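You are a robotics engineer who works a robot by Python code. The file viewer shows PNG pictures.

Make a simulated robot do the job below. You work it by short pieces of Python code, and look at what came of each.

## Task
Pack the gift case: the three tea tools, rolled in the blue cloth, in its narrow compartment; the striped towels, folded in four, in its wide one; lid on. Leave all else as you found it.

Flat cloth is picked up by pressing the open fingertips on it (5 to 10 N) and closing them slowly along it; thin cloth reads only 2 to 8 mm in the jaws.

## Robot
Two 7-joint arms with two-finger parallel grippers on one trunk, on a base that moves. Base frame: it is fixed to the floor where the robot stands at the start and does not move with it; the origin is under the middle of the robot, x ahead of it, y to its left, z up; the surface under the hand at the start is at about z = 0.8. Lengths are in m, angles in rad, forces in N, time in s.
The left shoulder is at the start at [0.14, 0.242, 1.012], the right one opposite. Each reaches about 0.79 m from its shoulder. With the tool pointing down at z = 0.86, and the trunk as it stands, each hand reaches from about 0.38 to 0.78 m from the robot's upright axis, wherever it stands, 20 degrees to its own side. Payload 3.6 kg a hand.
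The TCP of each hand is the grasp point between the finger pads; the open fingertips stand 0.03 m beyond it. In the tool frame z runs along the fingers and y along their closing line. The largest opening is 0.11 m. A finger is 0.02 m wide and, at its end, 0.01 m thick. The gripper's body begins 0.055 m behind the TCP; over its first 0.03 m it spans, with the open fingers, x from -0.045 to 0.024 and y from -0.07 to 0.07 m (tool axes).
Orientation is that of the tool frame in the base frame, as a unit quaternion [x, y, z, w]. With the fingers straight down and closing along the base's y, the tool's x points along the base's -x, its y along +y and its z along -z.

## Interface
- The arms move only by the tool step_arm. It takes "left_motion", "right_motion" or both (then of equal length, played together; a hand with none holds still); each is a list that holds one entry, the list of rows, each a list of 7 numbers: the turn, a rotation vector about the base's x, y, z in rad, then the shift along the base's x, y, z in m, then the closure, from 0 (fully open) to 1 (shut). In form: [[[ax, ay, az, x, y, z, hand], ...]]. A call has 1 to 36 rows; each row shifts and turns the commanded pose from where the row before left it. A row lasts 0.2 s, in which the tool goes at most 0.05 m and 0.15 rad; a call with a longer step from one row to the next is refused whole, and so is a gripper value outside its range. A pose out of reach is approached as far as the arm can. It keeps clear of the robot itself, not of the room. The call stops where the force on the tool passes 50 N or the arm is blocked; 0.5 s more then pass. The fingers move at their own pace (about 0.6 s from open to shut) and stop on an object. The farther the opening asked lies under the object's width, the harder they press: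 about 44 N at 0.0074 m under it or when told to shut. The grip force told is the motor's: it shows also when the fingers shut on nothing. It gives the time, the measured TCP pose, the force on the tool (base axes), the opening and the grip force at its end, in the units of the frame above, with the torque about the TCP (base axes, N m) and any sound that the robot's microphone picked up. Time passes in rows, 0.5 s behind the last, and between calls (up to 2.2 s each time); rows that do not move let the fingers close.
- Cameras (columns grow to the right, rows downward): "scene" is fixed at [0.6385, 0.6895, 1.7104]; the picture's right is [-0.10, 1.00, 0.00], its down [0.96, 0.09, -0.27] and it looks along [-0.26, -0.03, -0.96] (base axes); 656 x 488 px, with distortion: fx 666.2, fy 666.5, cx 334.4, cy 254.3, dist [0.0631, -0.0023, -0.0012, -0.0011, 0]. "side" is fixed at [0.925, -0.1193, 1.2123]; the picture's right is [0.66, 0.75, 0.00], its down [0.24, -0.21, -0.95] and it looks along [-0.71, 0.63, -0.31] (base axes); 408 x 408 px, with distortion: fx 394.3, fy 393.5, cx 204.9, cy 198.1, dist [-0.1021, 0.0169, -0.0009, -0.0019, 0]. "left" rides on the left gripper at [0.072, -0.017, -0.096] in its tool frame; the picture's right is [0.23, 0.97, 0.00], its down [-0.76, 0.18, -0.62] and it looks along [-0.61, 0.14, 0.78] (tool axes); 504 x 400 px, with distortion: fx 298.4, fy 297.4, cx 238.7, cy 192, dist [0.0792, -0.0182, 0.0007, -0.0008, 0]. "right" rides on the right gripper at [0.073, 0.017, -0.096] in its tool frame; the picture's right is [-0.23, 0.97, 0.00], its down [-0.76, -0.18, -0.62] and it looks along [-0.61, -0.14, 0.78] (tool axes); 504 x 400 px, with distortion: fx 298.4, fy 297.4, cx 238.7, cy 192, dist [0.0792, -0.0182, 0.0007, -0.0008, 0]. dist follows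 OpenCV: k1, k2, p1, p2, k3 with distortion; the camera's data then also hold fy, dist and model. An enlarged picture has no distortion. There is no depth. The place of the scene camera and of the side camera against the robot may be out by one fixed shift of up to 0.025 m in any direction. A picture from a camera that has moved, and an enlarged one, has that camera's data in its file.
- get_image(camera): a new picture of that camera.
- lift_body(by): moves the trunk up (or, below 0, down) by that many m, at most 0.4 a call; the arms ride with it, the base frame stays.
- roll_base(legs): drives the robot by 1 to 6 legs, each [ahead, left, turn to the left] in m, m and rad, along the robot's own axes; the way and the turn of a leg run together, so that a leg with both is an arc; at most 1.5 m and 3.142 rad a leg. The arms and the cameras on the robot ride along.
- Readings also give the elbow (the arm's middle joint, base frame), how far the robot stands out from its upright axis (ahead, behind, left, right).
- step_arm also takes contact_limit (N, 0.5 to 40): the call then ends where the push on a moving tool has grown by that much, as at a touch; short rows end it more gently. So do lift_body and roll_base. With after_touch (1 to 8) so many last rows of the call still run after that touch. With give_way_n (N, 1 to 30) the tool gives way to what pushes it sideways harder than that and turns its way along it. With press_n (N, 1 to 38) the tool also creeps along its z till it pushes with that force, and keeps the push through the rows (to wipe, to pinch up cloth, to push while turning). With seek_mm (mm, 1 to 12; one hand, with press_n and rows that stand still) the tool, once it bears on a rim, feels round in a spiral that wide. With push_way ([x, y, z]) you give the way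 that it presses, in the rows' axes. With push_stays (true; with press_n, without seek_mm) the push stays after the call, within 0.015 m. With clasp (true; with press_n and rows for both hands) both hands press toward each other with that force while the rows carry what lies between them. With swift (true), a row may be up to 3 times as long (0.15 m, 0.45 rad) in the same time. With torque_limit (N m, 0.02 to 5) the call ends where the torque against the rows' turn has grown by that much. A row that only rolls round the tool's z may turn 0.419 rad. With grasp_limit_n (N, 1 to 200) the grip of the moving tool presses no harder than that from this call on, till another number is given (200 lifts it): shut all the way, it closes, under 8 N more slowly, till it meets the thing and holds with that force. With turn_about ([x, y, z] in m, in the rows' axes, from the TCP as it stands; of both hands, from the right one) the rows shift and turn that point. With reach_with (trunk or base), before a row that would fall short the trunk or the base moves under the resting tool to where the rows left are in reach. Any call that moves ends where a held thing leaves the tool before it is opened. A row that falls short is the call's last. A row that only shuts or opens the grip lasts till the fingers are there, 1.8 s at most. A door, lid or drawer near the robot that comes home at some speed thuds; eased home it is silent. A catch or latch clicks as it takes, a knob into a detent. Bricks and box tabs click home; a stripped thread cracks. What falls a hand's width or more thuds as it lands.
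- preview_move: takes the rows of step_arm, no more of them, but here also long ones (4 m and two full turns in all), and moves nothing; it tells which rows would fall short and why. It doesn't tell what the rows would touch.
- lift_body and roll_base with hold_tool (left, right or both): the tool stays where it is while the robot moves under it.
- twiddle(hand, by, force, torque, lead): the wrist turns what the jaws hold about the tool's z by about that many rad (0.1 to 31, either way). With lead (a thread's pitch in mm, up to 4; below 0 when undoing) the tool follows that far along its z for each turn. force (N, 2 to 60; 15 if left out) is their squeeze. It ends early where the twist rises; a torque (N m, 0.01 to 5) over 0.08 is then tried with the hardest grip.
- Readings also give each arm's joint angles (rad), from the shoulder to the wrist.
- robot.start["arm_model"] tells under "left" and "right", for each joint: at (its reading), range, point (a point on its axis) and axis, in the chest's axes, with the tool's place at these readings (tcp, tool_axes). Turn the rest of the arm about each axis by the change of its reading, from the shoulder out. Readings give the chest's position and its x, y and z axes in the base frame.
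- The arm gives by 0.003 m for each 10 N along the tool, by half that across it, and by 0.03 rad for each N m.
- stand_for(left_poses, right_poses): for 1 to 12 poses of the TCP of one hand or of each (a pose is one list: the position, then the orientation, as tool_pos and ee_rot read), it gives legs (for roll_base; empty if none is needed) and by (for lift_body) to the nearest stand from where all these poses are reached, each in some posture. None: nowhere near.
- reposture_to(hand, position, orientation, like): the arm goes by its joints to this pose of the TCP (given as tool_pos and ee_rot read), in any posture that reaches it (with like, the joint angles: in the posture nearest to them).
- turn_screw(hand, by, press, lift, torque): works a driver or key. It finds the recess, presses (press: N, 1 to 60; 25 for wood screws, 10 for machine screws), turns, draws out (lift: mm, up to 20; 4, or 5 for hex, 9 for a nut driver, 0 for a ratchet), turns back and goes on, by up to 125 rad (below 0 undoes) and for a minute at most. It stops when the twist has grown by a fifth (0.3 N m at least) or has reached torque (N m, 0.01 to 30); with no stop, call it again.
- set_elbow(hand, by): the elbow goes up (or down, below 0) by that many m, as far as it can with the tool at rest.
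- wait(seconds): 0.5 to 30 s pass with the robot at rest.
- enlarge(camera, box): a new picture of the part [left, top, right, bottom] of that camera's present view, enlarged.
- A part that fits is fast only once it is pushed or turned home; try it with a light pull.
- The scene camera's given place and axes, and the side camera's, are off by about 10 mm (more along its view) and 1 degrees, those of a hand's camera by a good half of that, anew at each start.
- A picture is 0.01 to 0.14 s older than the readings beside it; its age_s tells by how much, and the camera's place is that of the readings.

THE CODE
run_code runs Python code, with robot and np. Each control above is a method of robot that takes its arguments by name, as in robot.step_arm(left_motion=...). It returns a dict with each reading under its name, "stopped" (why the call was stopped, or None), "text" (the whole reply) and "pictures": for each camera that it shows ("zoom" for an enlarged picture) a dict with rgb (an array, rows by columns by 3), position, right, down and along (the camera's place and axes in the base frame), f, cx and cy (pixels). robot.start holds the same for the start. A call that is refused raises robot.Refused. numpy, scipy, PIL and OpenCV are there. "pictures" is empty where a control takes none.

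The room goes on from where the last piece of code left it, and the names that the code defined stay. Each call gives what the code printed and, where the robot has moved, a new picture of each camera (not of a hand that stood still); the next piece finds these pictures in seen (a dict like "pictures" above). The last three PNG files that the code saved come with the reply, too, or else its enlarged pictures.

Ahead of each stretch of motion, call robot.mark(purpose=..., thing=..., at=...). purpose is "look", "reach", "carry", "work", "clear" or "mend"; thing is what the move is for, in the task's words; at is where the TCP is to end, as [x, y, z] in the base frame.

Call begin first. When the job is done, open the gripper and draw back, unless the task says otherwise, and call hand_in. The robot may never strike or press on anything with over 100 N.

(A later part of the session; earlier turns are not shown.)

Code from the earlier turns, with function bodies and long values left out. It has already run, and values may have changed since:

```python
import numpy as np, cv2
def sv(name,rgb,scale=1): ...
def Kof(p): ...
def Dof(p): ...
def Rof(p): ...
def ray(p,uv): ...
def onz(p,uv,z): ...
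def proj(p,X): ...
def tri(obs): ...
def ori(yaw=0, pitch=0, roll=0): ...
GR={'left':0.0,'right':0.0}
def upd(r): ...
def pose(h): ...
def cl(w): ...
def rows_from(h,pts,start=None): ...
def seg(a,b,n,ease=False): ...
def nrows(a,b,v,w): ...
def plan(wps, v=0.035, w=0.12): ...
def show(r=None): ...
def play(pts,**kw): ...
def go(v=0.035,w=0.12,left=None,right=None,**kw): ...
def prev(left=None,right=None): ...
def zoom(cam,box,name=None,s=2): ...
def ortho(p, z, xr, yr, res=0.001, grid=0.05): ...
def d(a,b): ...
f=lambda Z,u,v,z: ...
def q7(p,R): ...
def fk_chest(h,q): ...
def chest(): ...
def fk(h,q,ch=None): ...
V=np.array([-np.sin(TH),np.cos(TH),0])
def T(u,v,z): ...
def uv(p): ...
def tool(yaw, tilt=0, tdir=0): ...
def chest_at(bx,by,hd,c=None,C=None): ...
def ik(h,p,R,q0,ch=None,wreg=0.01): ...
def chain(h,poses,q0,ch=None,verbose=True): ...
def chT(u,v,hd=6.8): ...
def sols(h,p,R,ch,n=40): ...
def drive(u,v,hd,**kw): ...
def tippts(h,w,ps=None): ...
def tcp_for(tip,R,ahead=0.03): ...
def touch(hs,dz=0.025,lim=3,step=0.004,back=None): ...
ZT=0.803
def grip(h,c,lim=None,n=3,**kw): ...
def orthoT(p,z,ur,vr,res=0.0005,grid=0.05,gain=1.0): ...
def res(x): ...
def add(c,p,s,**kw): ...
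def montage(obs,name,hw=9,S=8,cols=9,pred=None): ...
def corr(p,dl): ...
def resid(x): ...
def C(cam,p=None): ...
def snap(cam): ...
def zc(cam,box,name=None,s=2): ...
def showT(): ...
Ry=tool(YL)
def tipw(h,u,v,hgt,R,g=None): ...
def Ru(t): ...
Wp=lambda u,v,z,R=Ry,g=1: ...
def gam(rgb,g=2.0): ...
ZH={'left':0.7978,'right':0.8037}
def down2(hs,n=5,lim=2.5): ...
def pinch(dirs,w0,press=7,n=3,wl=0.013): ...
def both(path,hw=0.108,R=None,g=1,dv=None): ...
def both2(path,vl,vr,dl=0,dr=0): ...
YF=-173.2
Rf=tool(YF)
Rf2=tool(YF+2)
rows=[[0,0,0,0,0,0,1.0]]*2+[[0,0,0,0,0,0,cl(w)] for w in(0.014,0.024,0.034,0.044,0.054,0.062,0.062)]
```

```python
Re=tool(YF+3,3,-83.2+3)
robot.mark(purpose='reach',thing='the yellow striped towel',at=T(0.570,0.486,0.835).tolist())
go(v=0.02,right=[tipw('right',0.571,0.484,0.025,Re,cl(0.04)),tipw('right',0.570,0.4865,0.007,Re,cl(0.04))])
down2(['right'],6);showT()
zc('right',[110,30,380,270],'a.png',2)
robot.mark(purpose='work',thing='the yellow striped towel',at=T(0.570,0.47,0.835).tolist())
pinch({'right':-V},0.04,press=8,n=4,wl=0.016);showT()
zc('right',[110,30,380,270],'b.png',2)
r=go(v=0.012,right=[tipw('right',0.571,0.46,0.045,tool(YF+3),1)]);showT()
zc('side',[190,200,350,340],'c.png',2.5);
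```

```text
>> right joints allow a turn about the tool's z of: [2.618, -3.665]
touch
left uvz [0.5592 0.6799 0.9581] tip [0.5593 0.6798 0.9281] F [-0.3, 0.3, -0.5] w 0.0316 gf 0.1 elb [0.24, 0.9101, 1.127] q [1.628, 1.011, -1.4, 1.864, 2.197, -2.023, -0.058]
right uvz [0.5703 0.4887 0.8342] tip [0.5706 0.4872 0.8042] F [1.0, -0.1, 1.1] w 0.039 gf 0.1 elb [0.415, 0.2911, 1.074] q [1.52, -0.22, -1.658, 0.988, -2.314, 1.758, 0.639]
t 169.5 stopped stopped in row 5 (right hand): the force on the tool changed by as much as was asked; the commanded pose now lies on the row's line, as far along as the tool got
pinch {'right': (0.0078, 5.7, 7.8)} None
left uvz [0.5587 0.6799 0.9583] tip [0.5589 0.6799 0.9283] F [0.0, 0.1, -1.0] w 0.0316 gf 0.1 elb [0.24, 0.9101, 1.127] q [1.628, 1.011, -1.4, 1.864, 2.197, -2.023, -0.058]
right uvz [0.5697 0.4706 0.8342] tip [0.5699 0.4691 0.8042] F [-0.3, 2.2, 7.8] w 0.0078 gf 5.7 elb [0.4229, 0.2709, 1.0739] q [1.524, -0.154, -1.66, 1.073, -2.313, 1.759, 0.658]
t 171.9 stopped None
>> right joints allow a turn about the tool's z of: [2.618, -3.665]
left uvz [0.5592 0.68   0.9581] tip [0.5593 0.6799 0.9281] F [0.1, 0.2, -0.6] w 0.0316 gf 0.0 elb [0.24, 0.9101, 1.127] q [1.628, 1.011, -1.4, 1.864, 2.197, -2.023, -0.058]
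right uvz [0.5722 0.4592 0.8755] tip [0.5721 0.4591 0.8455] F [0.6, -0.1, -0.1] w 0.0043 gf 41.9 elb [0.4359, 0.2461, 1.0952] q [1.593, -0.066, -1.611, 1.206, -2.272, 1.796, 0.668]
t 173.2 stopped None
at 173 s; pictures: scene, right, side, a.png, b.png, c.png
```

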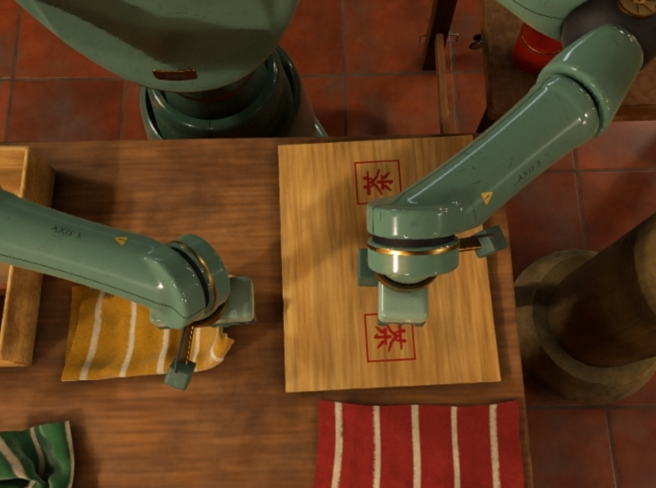

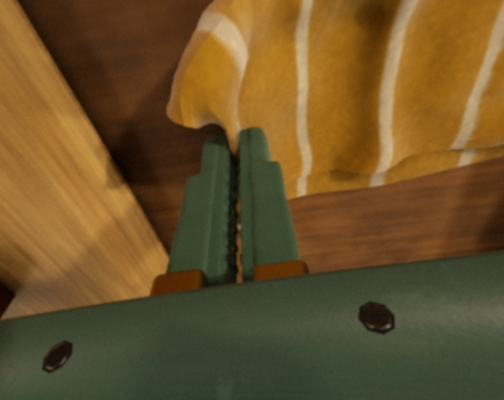

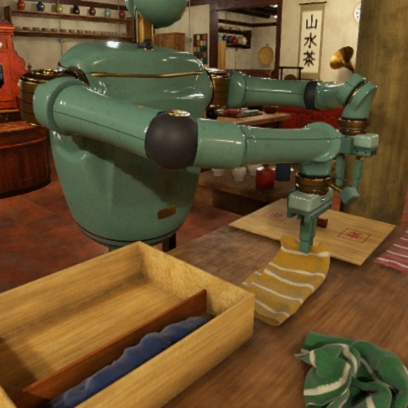

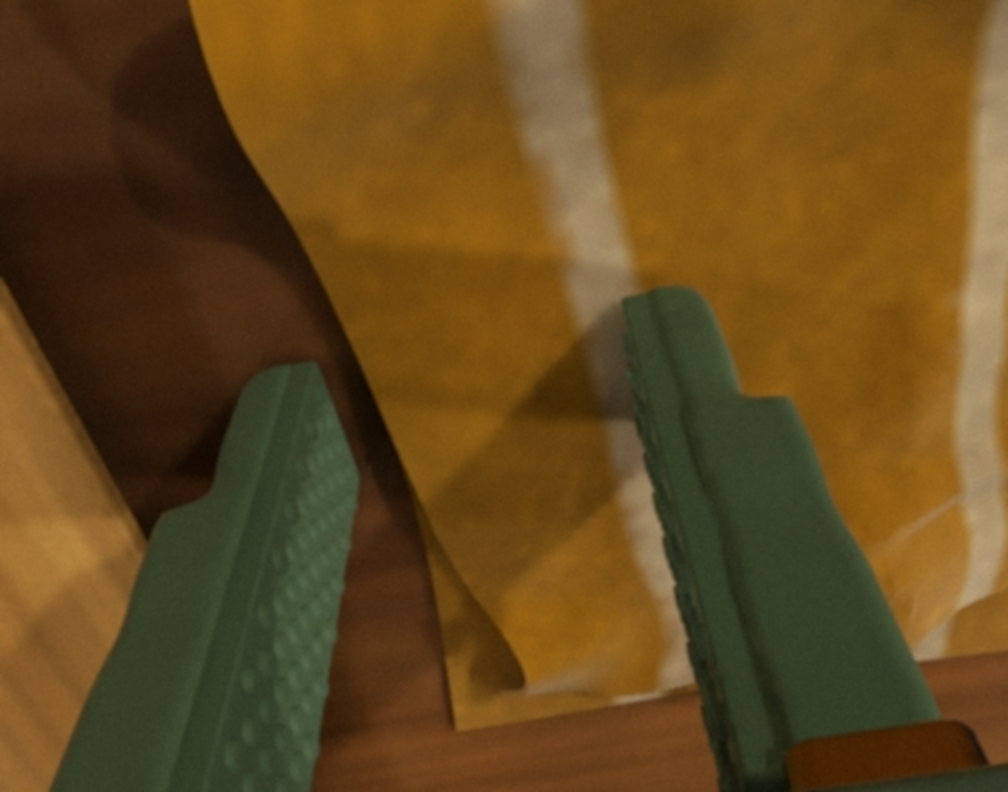

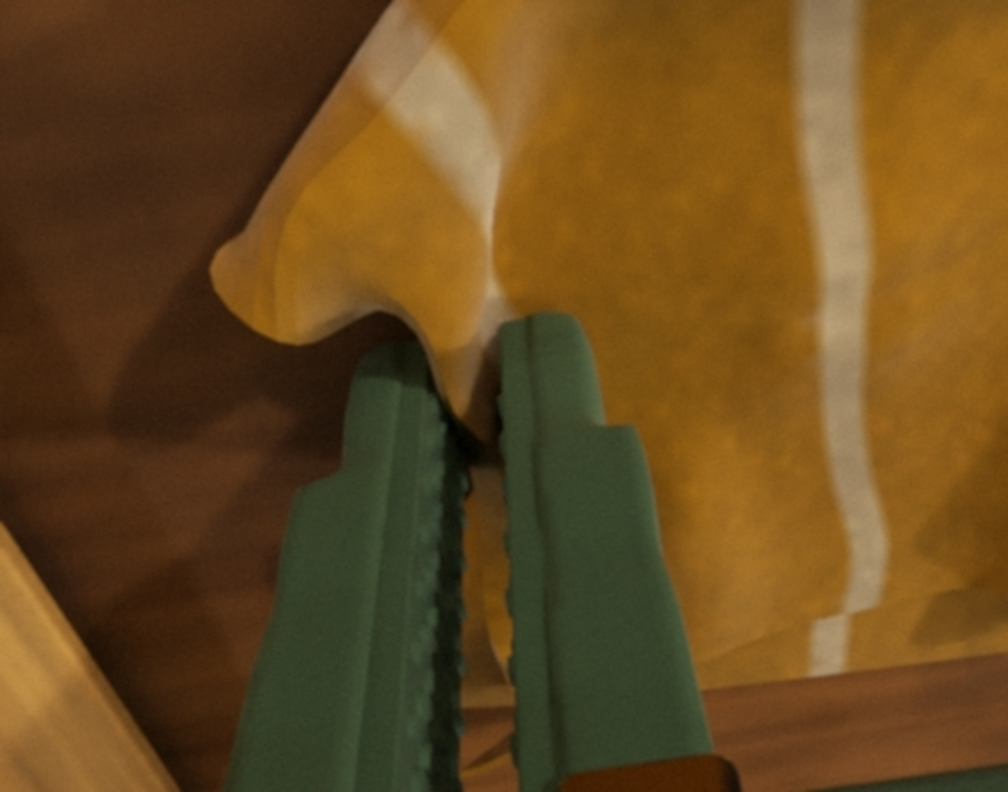

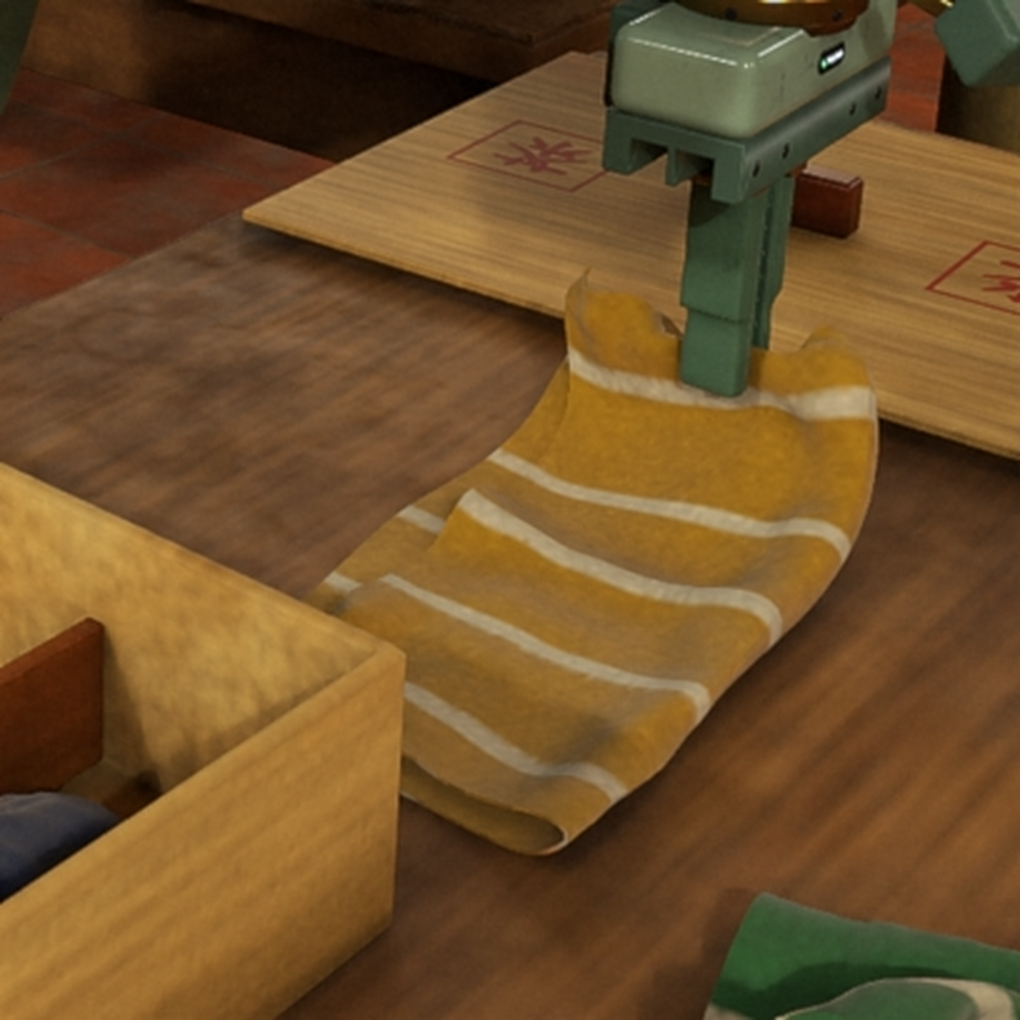

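```python
Rc=tool(YF+1)
robot.mark(purpose='carry',thing='the yellow striped towel',at=T(0.434,0.015,1.09).tolist())
w=[Wp(0.565,0.41,0.93,tool(YF+3)),Wp(0.55,0.35,1.04,Rc),Wp(0.52,0.29,1.125,Rc),Wp(0.46,0.11,1.135,Rc),Wp(0.436,0.03,1.10,Rc),Wp(0.434,0.018,1.06,Rc)]
prev(right=w+[Wp(0.434,-0.125,0.905,Rc),Wp(0.434,-0.01,0.82,Rc)])
r=go(v=[0.025,0.028,0.028,0.03,0.02,0.015],right=w);showT()
zc('side',[0,100,300,408],'a.png',2.5);
```

```text
every row is in reach
>> right joints allow a turn about the tool's z of: [3.142, -2.967]
left uvz [0.5591 0.6796 0.9582] tip [0.5591 0.6795 0.9282] F [-0.1, 0.1, -0.5] w 0.0316 gf 0.0 elb [0.24, 0.9101, 1.127] q [1.63, 1.011, -1.4, 1.864, 2.199, -2.023, -0.058]
right uvz [0.4331 0.018  1.0891] tip [0.4331 0.018  1.0591] F [0.1, 0.1, -0.3] w 0.0043 gf 42.0 elb [0.2431, -0.1328, 1.184] q [2.32, 1.412, -1.691, 2.178, -2.143, 2.389, -0.11]
t 179.1 stopped None
at 179 s; pictures: scene, right, side, a.png
```

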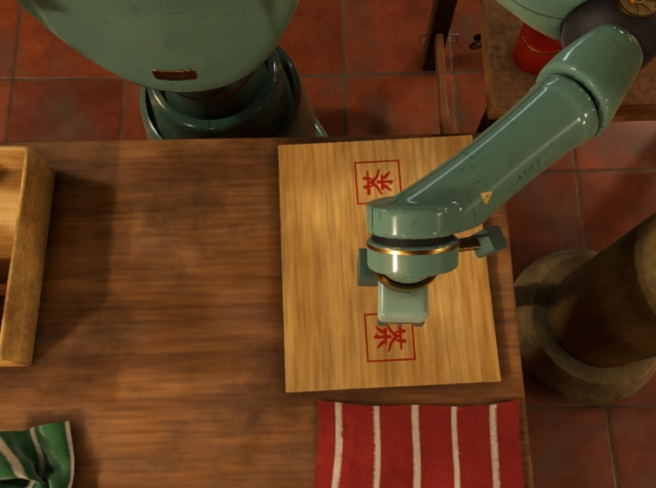

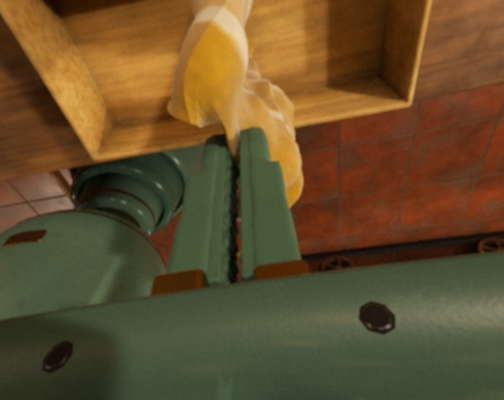

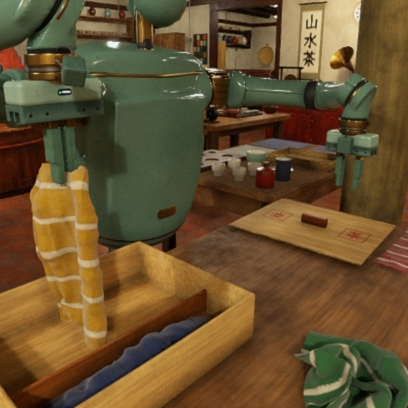

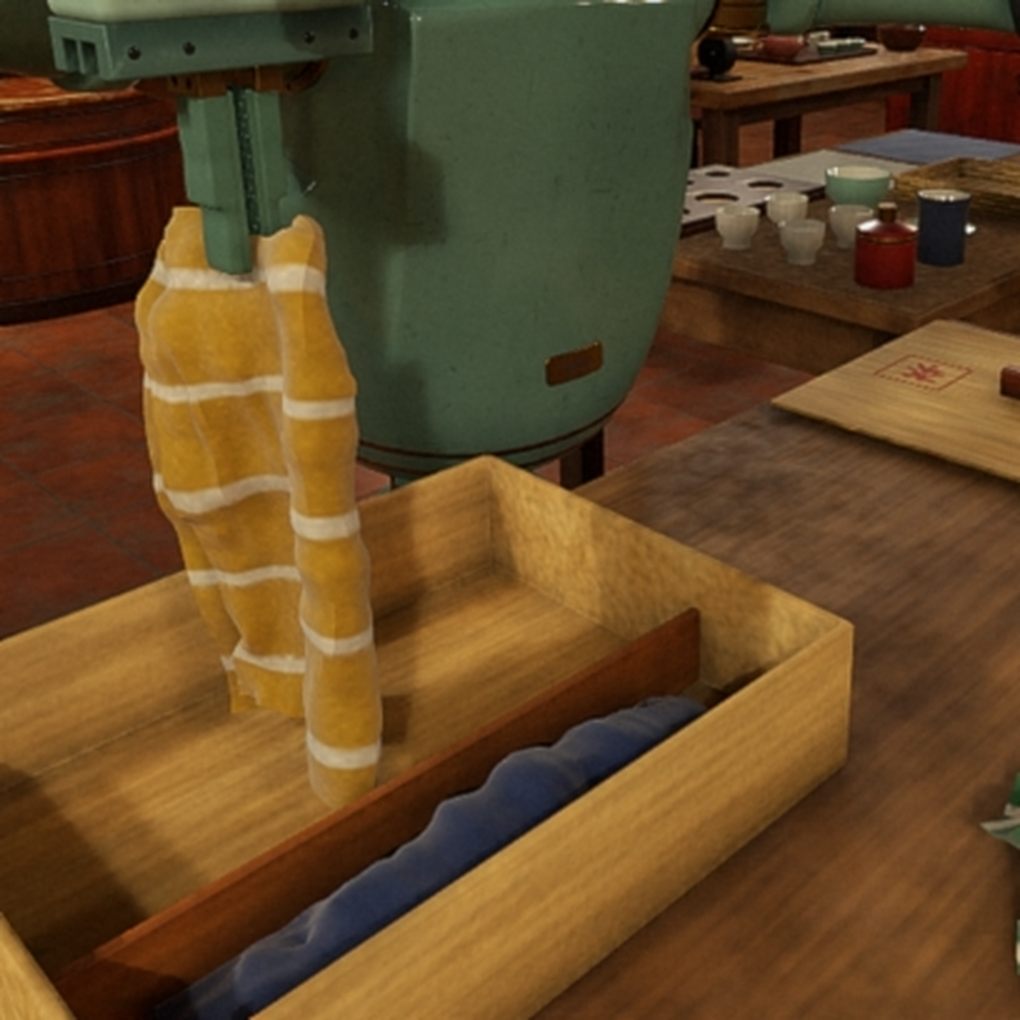

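```python
robot.mark(purpose='work',thing='the yellow striped towel',at=T(0.434,-0.115,0.94).tolist())
r=go(v=0.016,right=[Wp(0.434,0.018,1.038,Rc),Wp(0.434,-0.008,1.016,Rc),Wp(0.434,-0.115,0.908,Rc)]);showT()
zc('side',[0,200,210,408],'a.png',2.5);
sv('b.png',orthoT(snap('right'),0.812,(0.32,0.56),(-0.18,0.15),0.0004,0.02))
```

```text
>> right joints allow a turn about the tool's z of: [3.316, -2.618]
left uvz [0.5591 0.6798 0.9582] tip [0.5592 0.6797 0.9282] F [0.0, 0.1, -0.6] w 0.0316 gf 0.0 elb [0.24, 0.9101, 1.127] q [1.63, 1.011, -1.4, 1.864, 2.197, -2.023, -0.058]
right uvz [ 0.4339 -0.1151  0.9386] tip [ 0.434  -0.1151  0.9086] F [0.2, -0.2, -0.1] w 0.0043 gf 42.2 elb [0.168, -0.1509, 1.1351] q [2.014, 1.695, -1.859, 1.981, -2.217, 1.887, -0.326]
t 182.6 stopped None
at 183 s; pictures: scene, right, side, a.png, b.png
```

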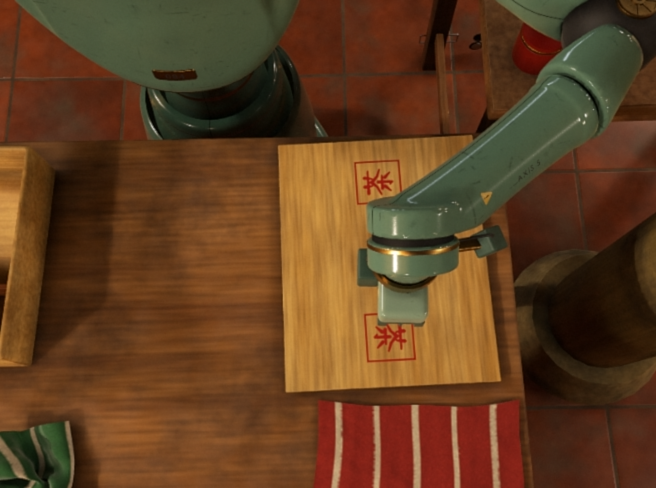

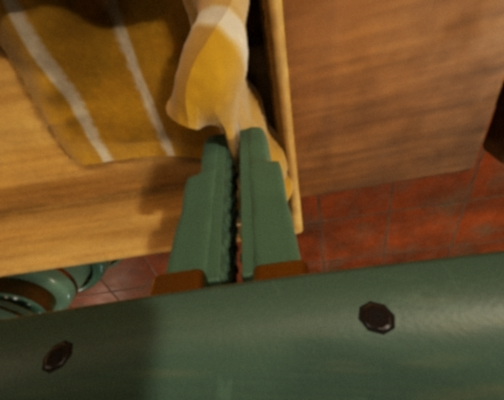

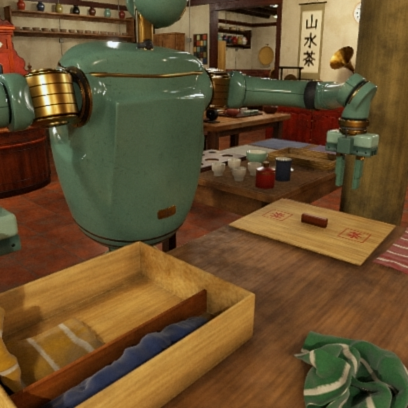

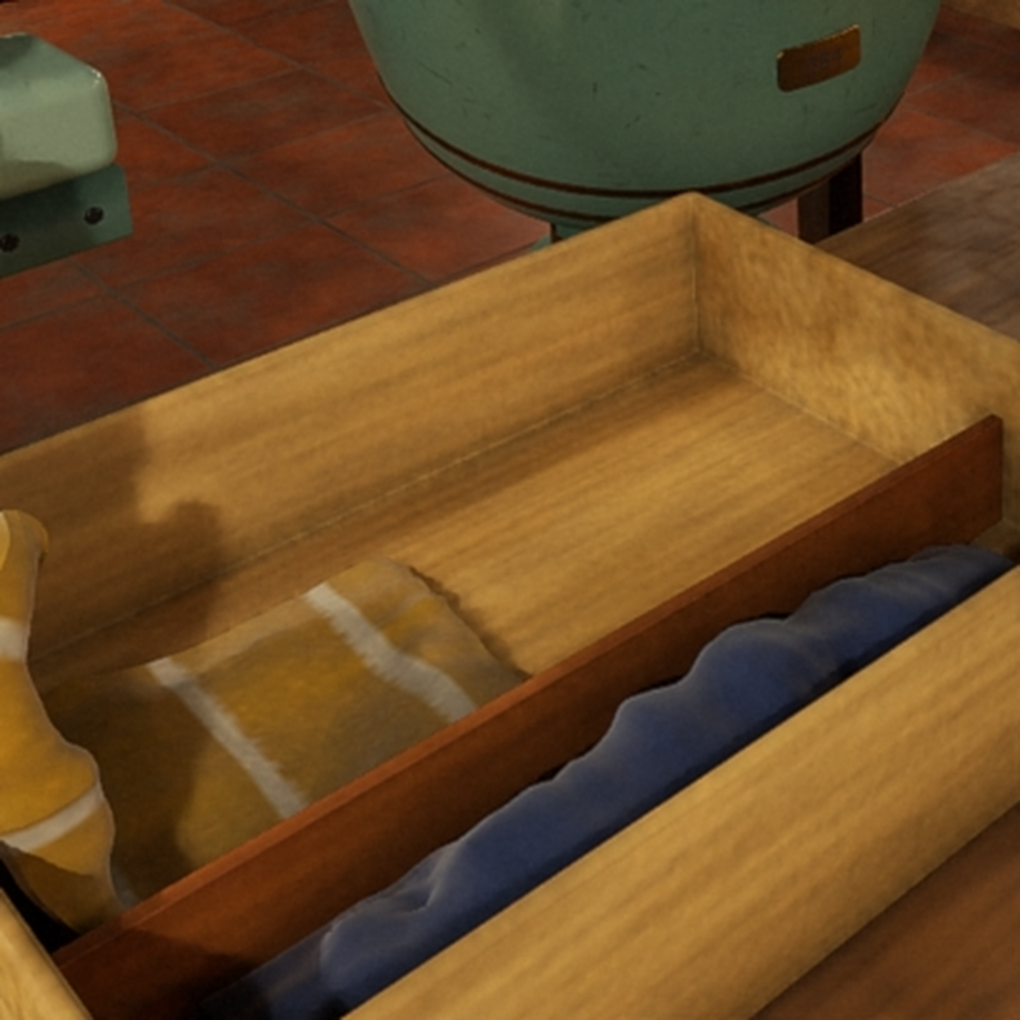

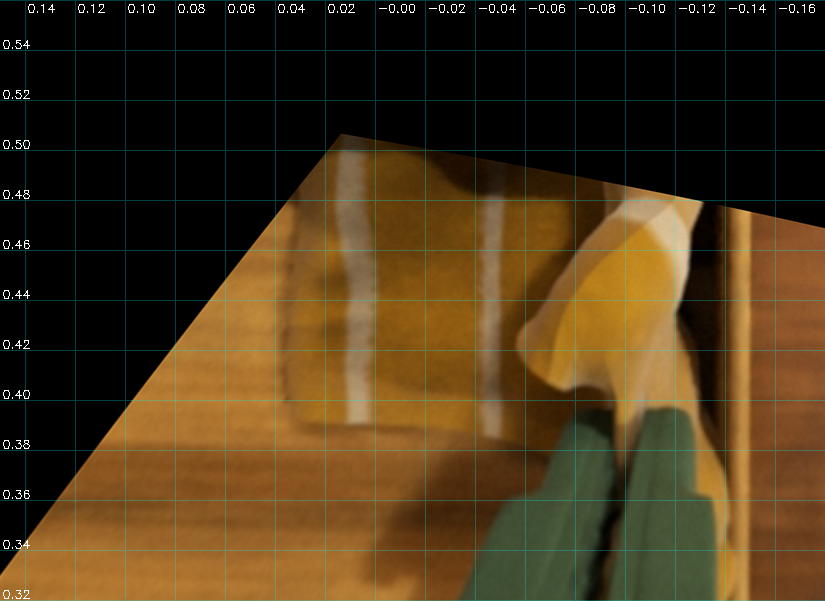

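```python
robot.mark(purpose='work',thing='the yellow striped towel',at=T(0.446,0.008,0.85).tolist())
r=go(v=0.015,right=[Wp(0.438,-0.075,0.899,Rc),Wp(0.442,-0.035,0.875,Rc),Wp(0.445,-0.005,0.845,Rc),Wp(0.446,0.005,0.823,Rc)]);showT()
zc('side',[0,200,210,408],'a.png',2.5);
r=go(v=0.008,right=[Wp(0.446,0.009,0.821,Rc,cl(0.016)),Wp(0.446,0.015,0.820,Rc,cl(0.022)),Wp(0.446,0.052,0.820,Rc,cl(0.022))]);showT()
robot.mark(purpose='clear',thing='the yellow striped towel',at=T(0.47,0.06,0.96).tolist())
r=go(v=0.03,right=[Wp(0.448,0.056,0.86,Rc,None),Wp(0.48,0.06,0.93,Rc,cl(0.03))]);showT()
zc('side',[0,200,210,408],'b.png',2.5);
sv('c.png',orthoT(snap('right'),0.817,(0.32,0.56),(-0.18,0.22),0.0004,0.02))
```

```text
>> right joints allow a turn about the tool's z of: [2.618, -3.316]
left uvz [0.5592 0.6797 0.958 ] tip [0.5592 0.6796 0.928 ] F [0.2, 0.1, -0.7] w 0.0316 gf 0.2 elb [0.24, 0.9101, 1.127] q [1.628, 1.011, -1.4, 1.864, 2.197, -2.021, -0.059]
right uvz [0.4461 0.0049 0.8523] tip [0.4462 0.005  0.8223] F [0.0, 0.0, -0.1] w 0.0043 gf 42.1 elb [0.247, -0.133, 1.1419] q [1.901, 1.421, -2.1, 2.154, -2.194, 1.466, 0.323]
t 185.4 stopped None
>> right joints allow a turn about the tool's z of: [2.443, -3.491]
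left uvz [0.5592 0.6798 0.9581] tip [0.5593 0.6797 0.9281] F [0.0, 0.2, -0.6] w 0.0316 gf 0.1 elb [0.24, 0.9101, 1.127] q [1.628, 1.011, -1.4, 1.864, 2.197, -2.021, -0.059]
right uvz [0.4461 0.0512 0.8506] tip [0.4461 0.0511 0.8206] F [0.1, 0.0, -0.4] w 0.0222 gf 0.1 elb [0.2821, -0.118, 1.1429] q [1.852, 1.3, -2.072, 2.218, -2.232, 1.468, 0.506]
t 187.1 stopped None
>> right joints allow a turn about the tool's z of: [2.793, -3.316]
left uvz [0.5592 0.6796 0.9581] tip [0.5592 0.6795 0.9281] F [-0.2, -0.1, -0.5] w 0.0316 gf 0.0 elb [0.2399, 0.9097, 1.1261] q [1.632, 1.011, -1.4, 1.866, 2.201, -2.025, -0.056]
right uvz [0.4798 0.0605 0.9598] tip [0.4799 0.0605 0.9298] F [-0.1, -0.1, -0.3] w 0.03 gf 0.1 elb [0.2919, -0.1108, 1.18] q [2.133, 1.25, -1.983, 2.173, -2.049, 1.758, 0.335]
t 188.7 stopped None
at 189 s; pictures: scene, right, side, a.png, b.png, c.png
```

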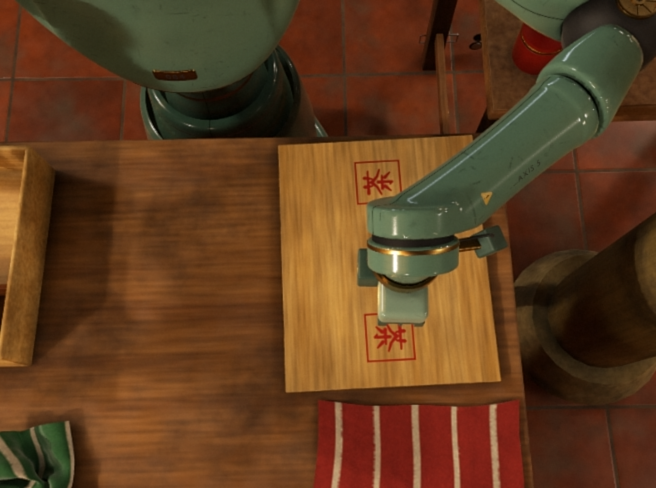

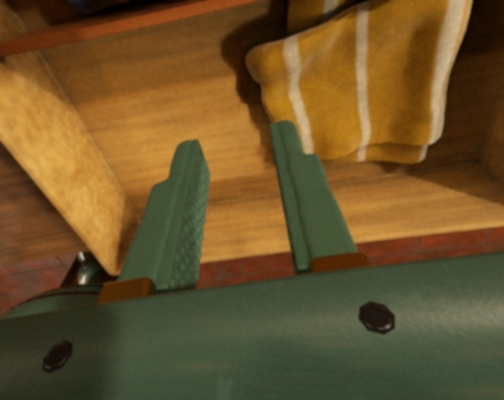

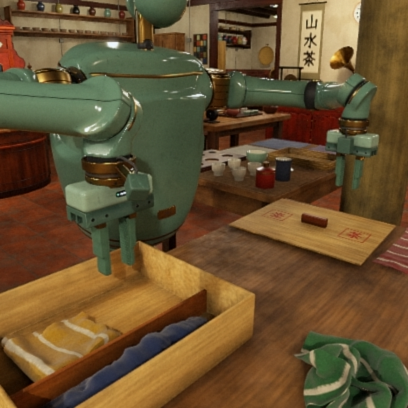

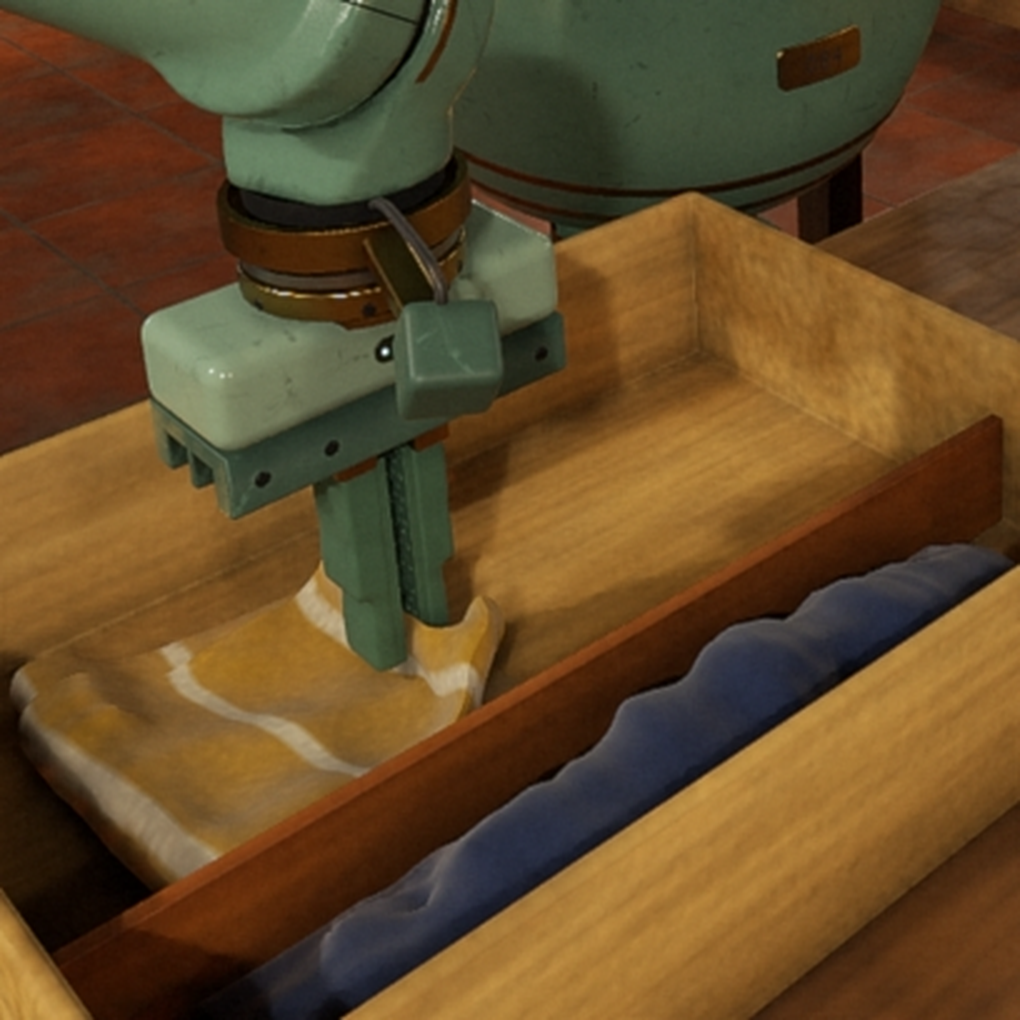

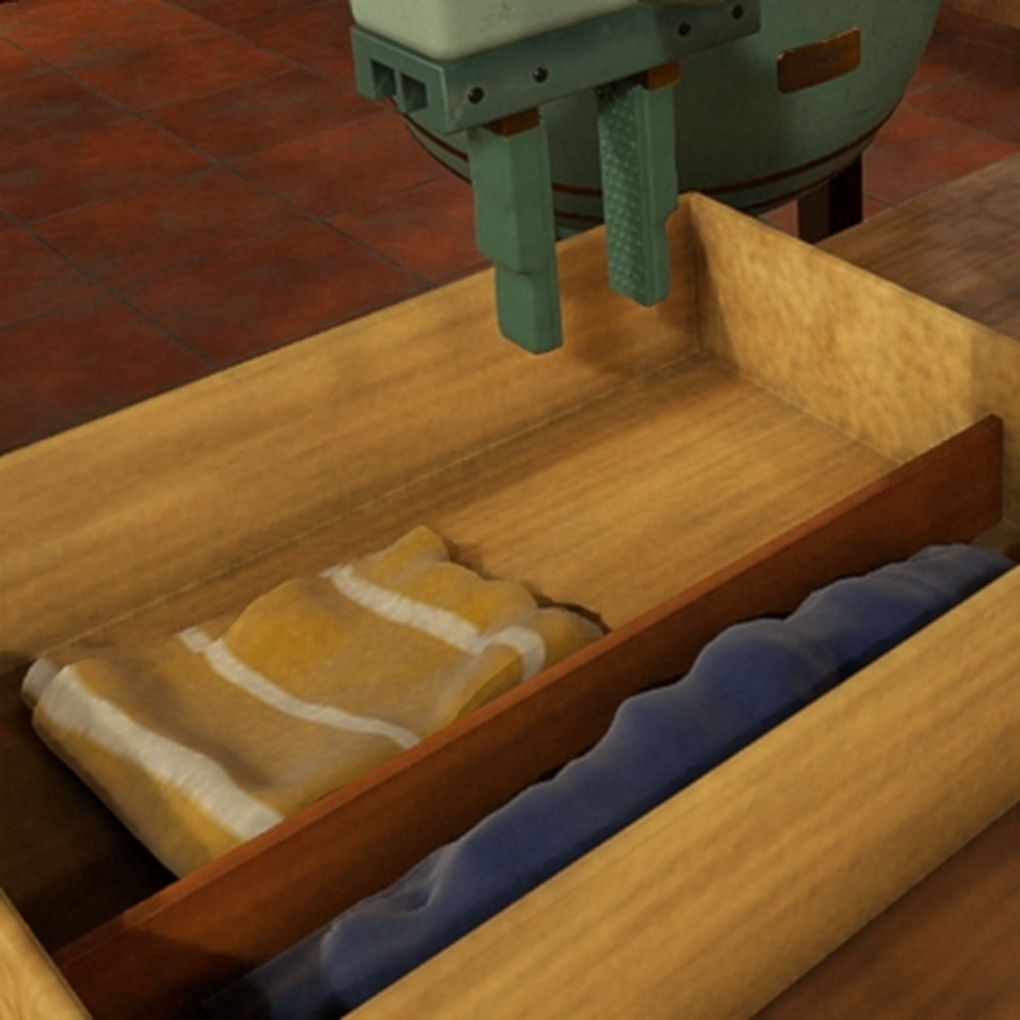

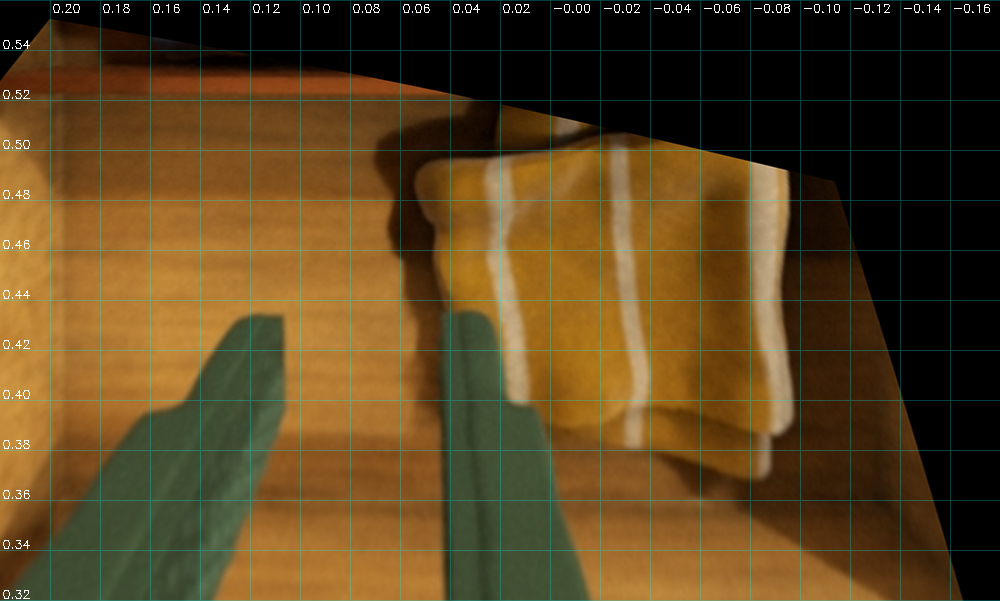

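```python
print('plate',uv(tri([(snap('scene'),(175,75)),(snap('side'),(166,213))])[0]))
robot.mark(purpose='reach',thing='the green striped towel',at=T(0.76,0.14,0.86).tolist())
w=[Wp(0.62,0.12,0.965,tool(YF,15,6.8),cl(0.06)),Wp(0.79,0.17,0.965,tool(YF,36,6.8),cl(0.085))]
prev(right=w)
r=go(v=0.04,right=w);showT()
G1=snap('right');sv('a.png',G1['rgb'],2.5)
GS=zc('side',[285,315,408,408],'b.png',2.5)
```

```text
plate [0.2261 0.3848 0.8604]
every row is in reach
>> right joints allow a turn about the tool's z of: [2.793, -3.665]
left uvz [0.5593 0.6797 0.9582] tip [0.5593 0.6796 0.9282] F [-0.4, 0.0, -0.5] w 0.0316 gf 0.1 elb [0.2401, 0.9099, 1.127] q [1.63, 1.011, -1.4, 1.864, 2.197, -2.023, -0.058]
right uvz [0.7719 0.1701 0.9894] tip [0.7893 0.1701 0.965 ] F [-0.4, -0.1, -0.2] w 0.085 gf 0.0 elb [0.4291, 0.046, 1.1728] q [1.873, 0.585, -1.772, 1.356, -2.26, 1.213, 0.578]
t 191.0 stopped None
at 191 s; pictures: scene, right, side, a.png, b.png
```

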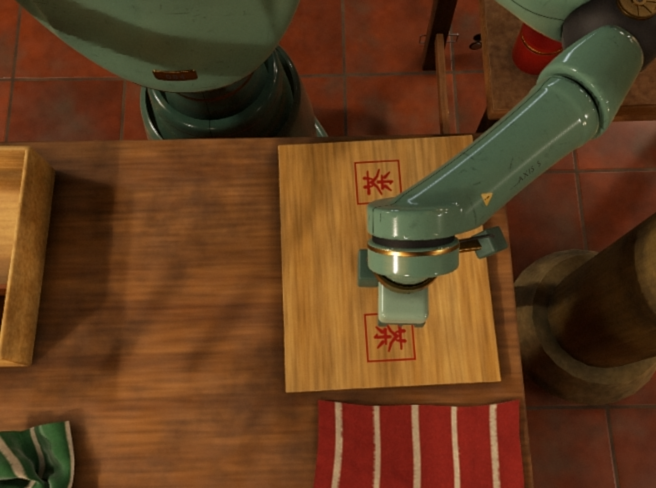

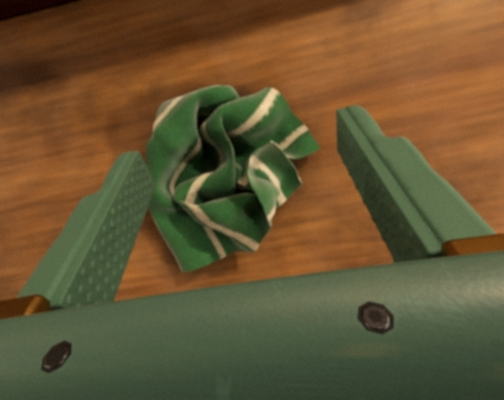

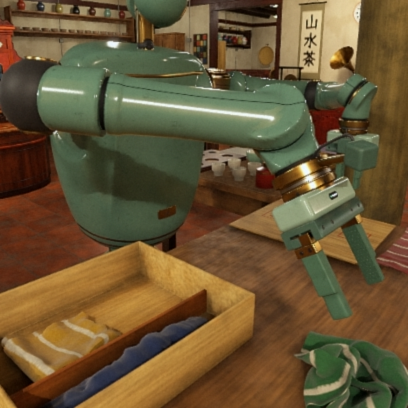

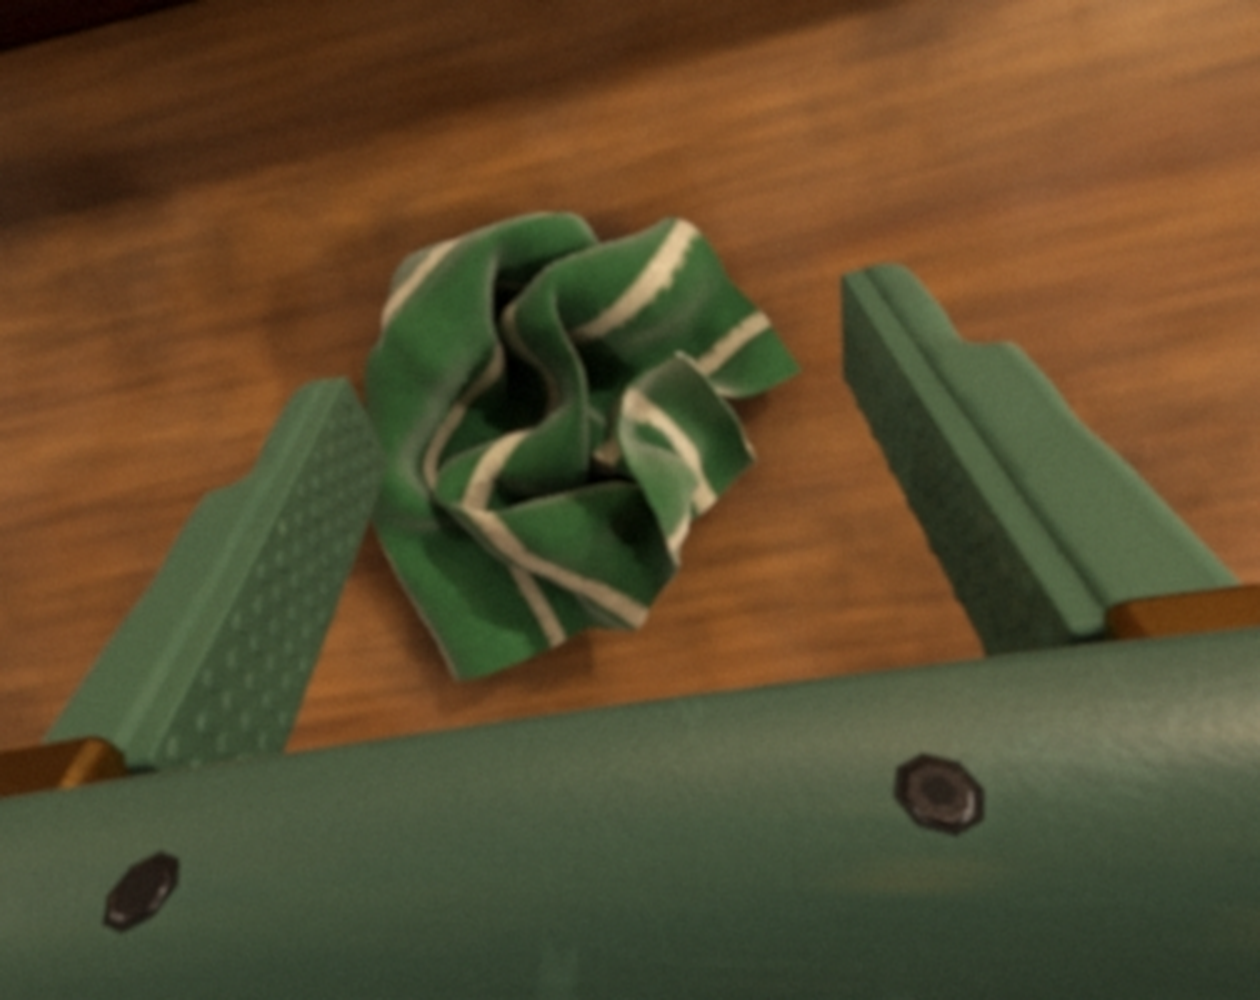

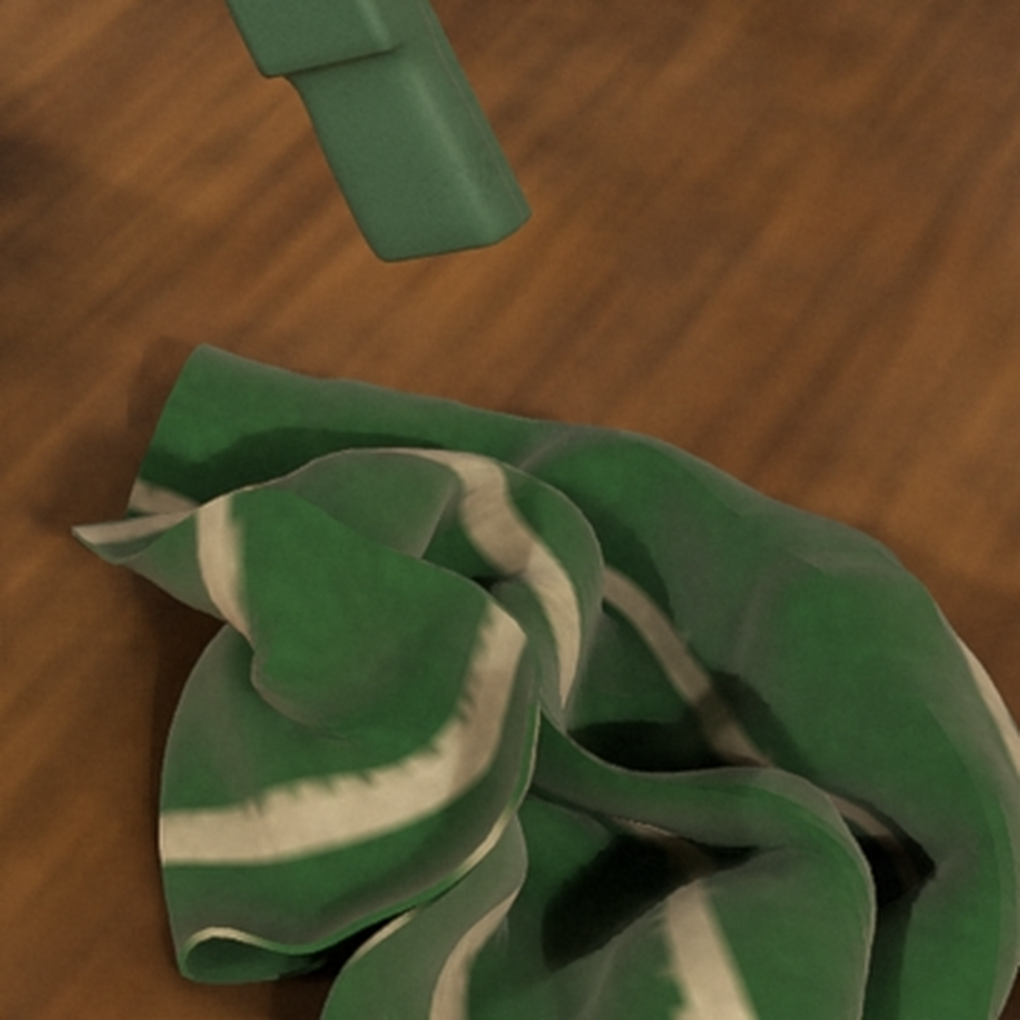

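```python
GZ=zc('right',[135,75,335,280]);sv('a.png',gam(GZ['rgb'],1.3),2.5)
GZ2=zc('right',[225,120,325,230]);sv('b.png',gam(GZ2['rgb'],1.3),2.5)
sv('c.png',orthoT(GZ,ZT+0.015,(0.66,0.92),(0.06,0.32),0.0003,0.02,1.3))
```

```text
at 191 s; pictures: a.png, b.png, c.png
```

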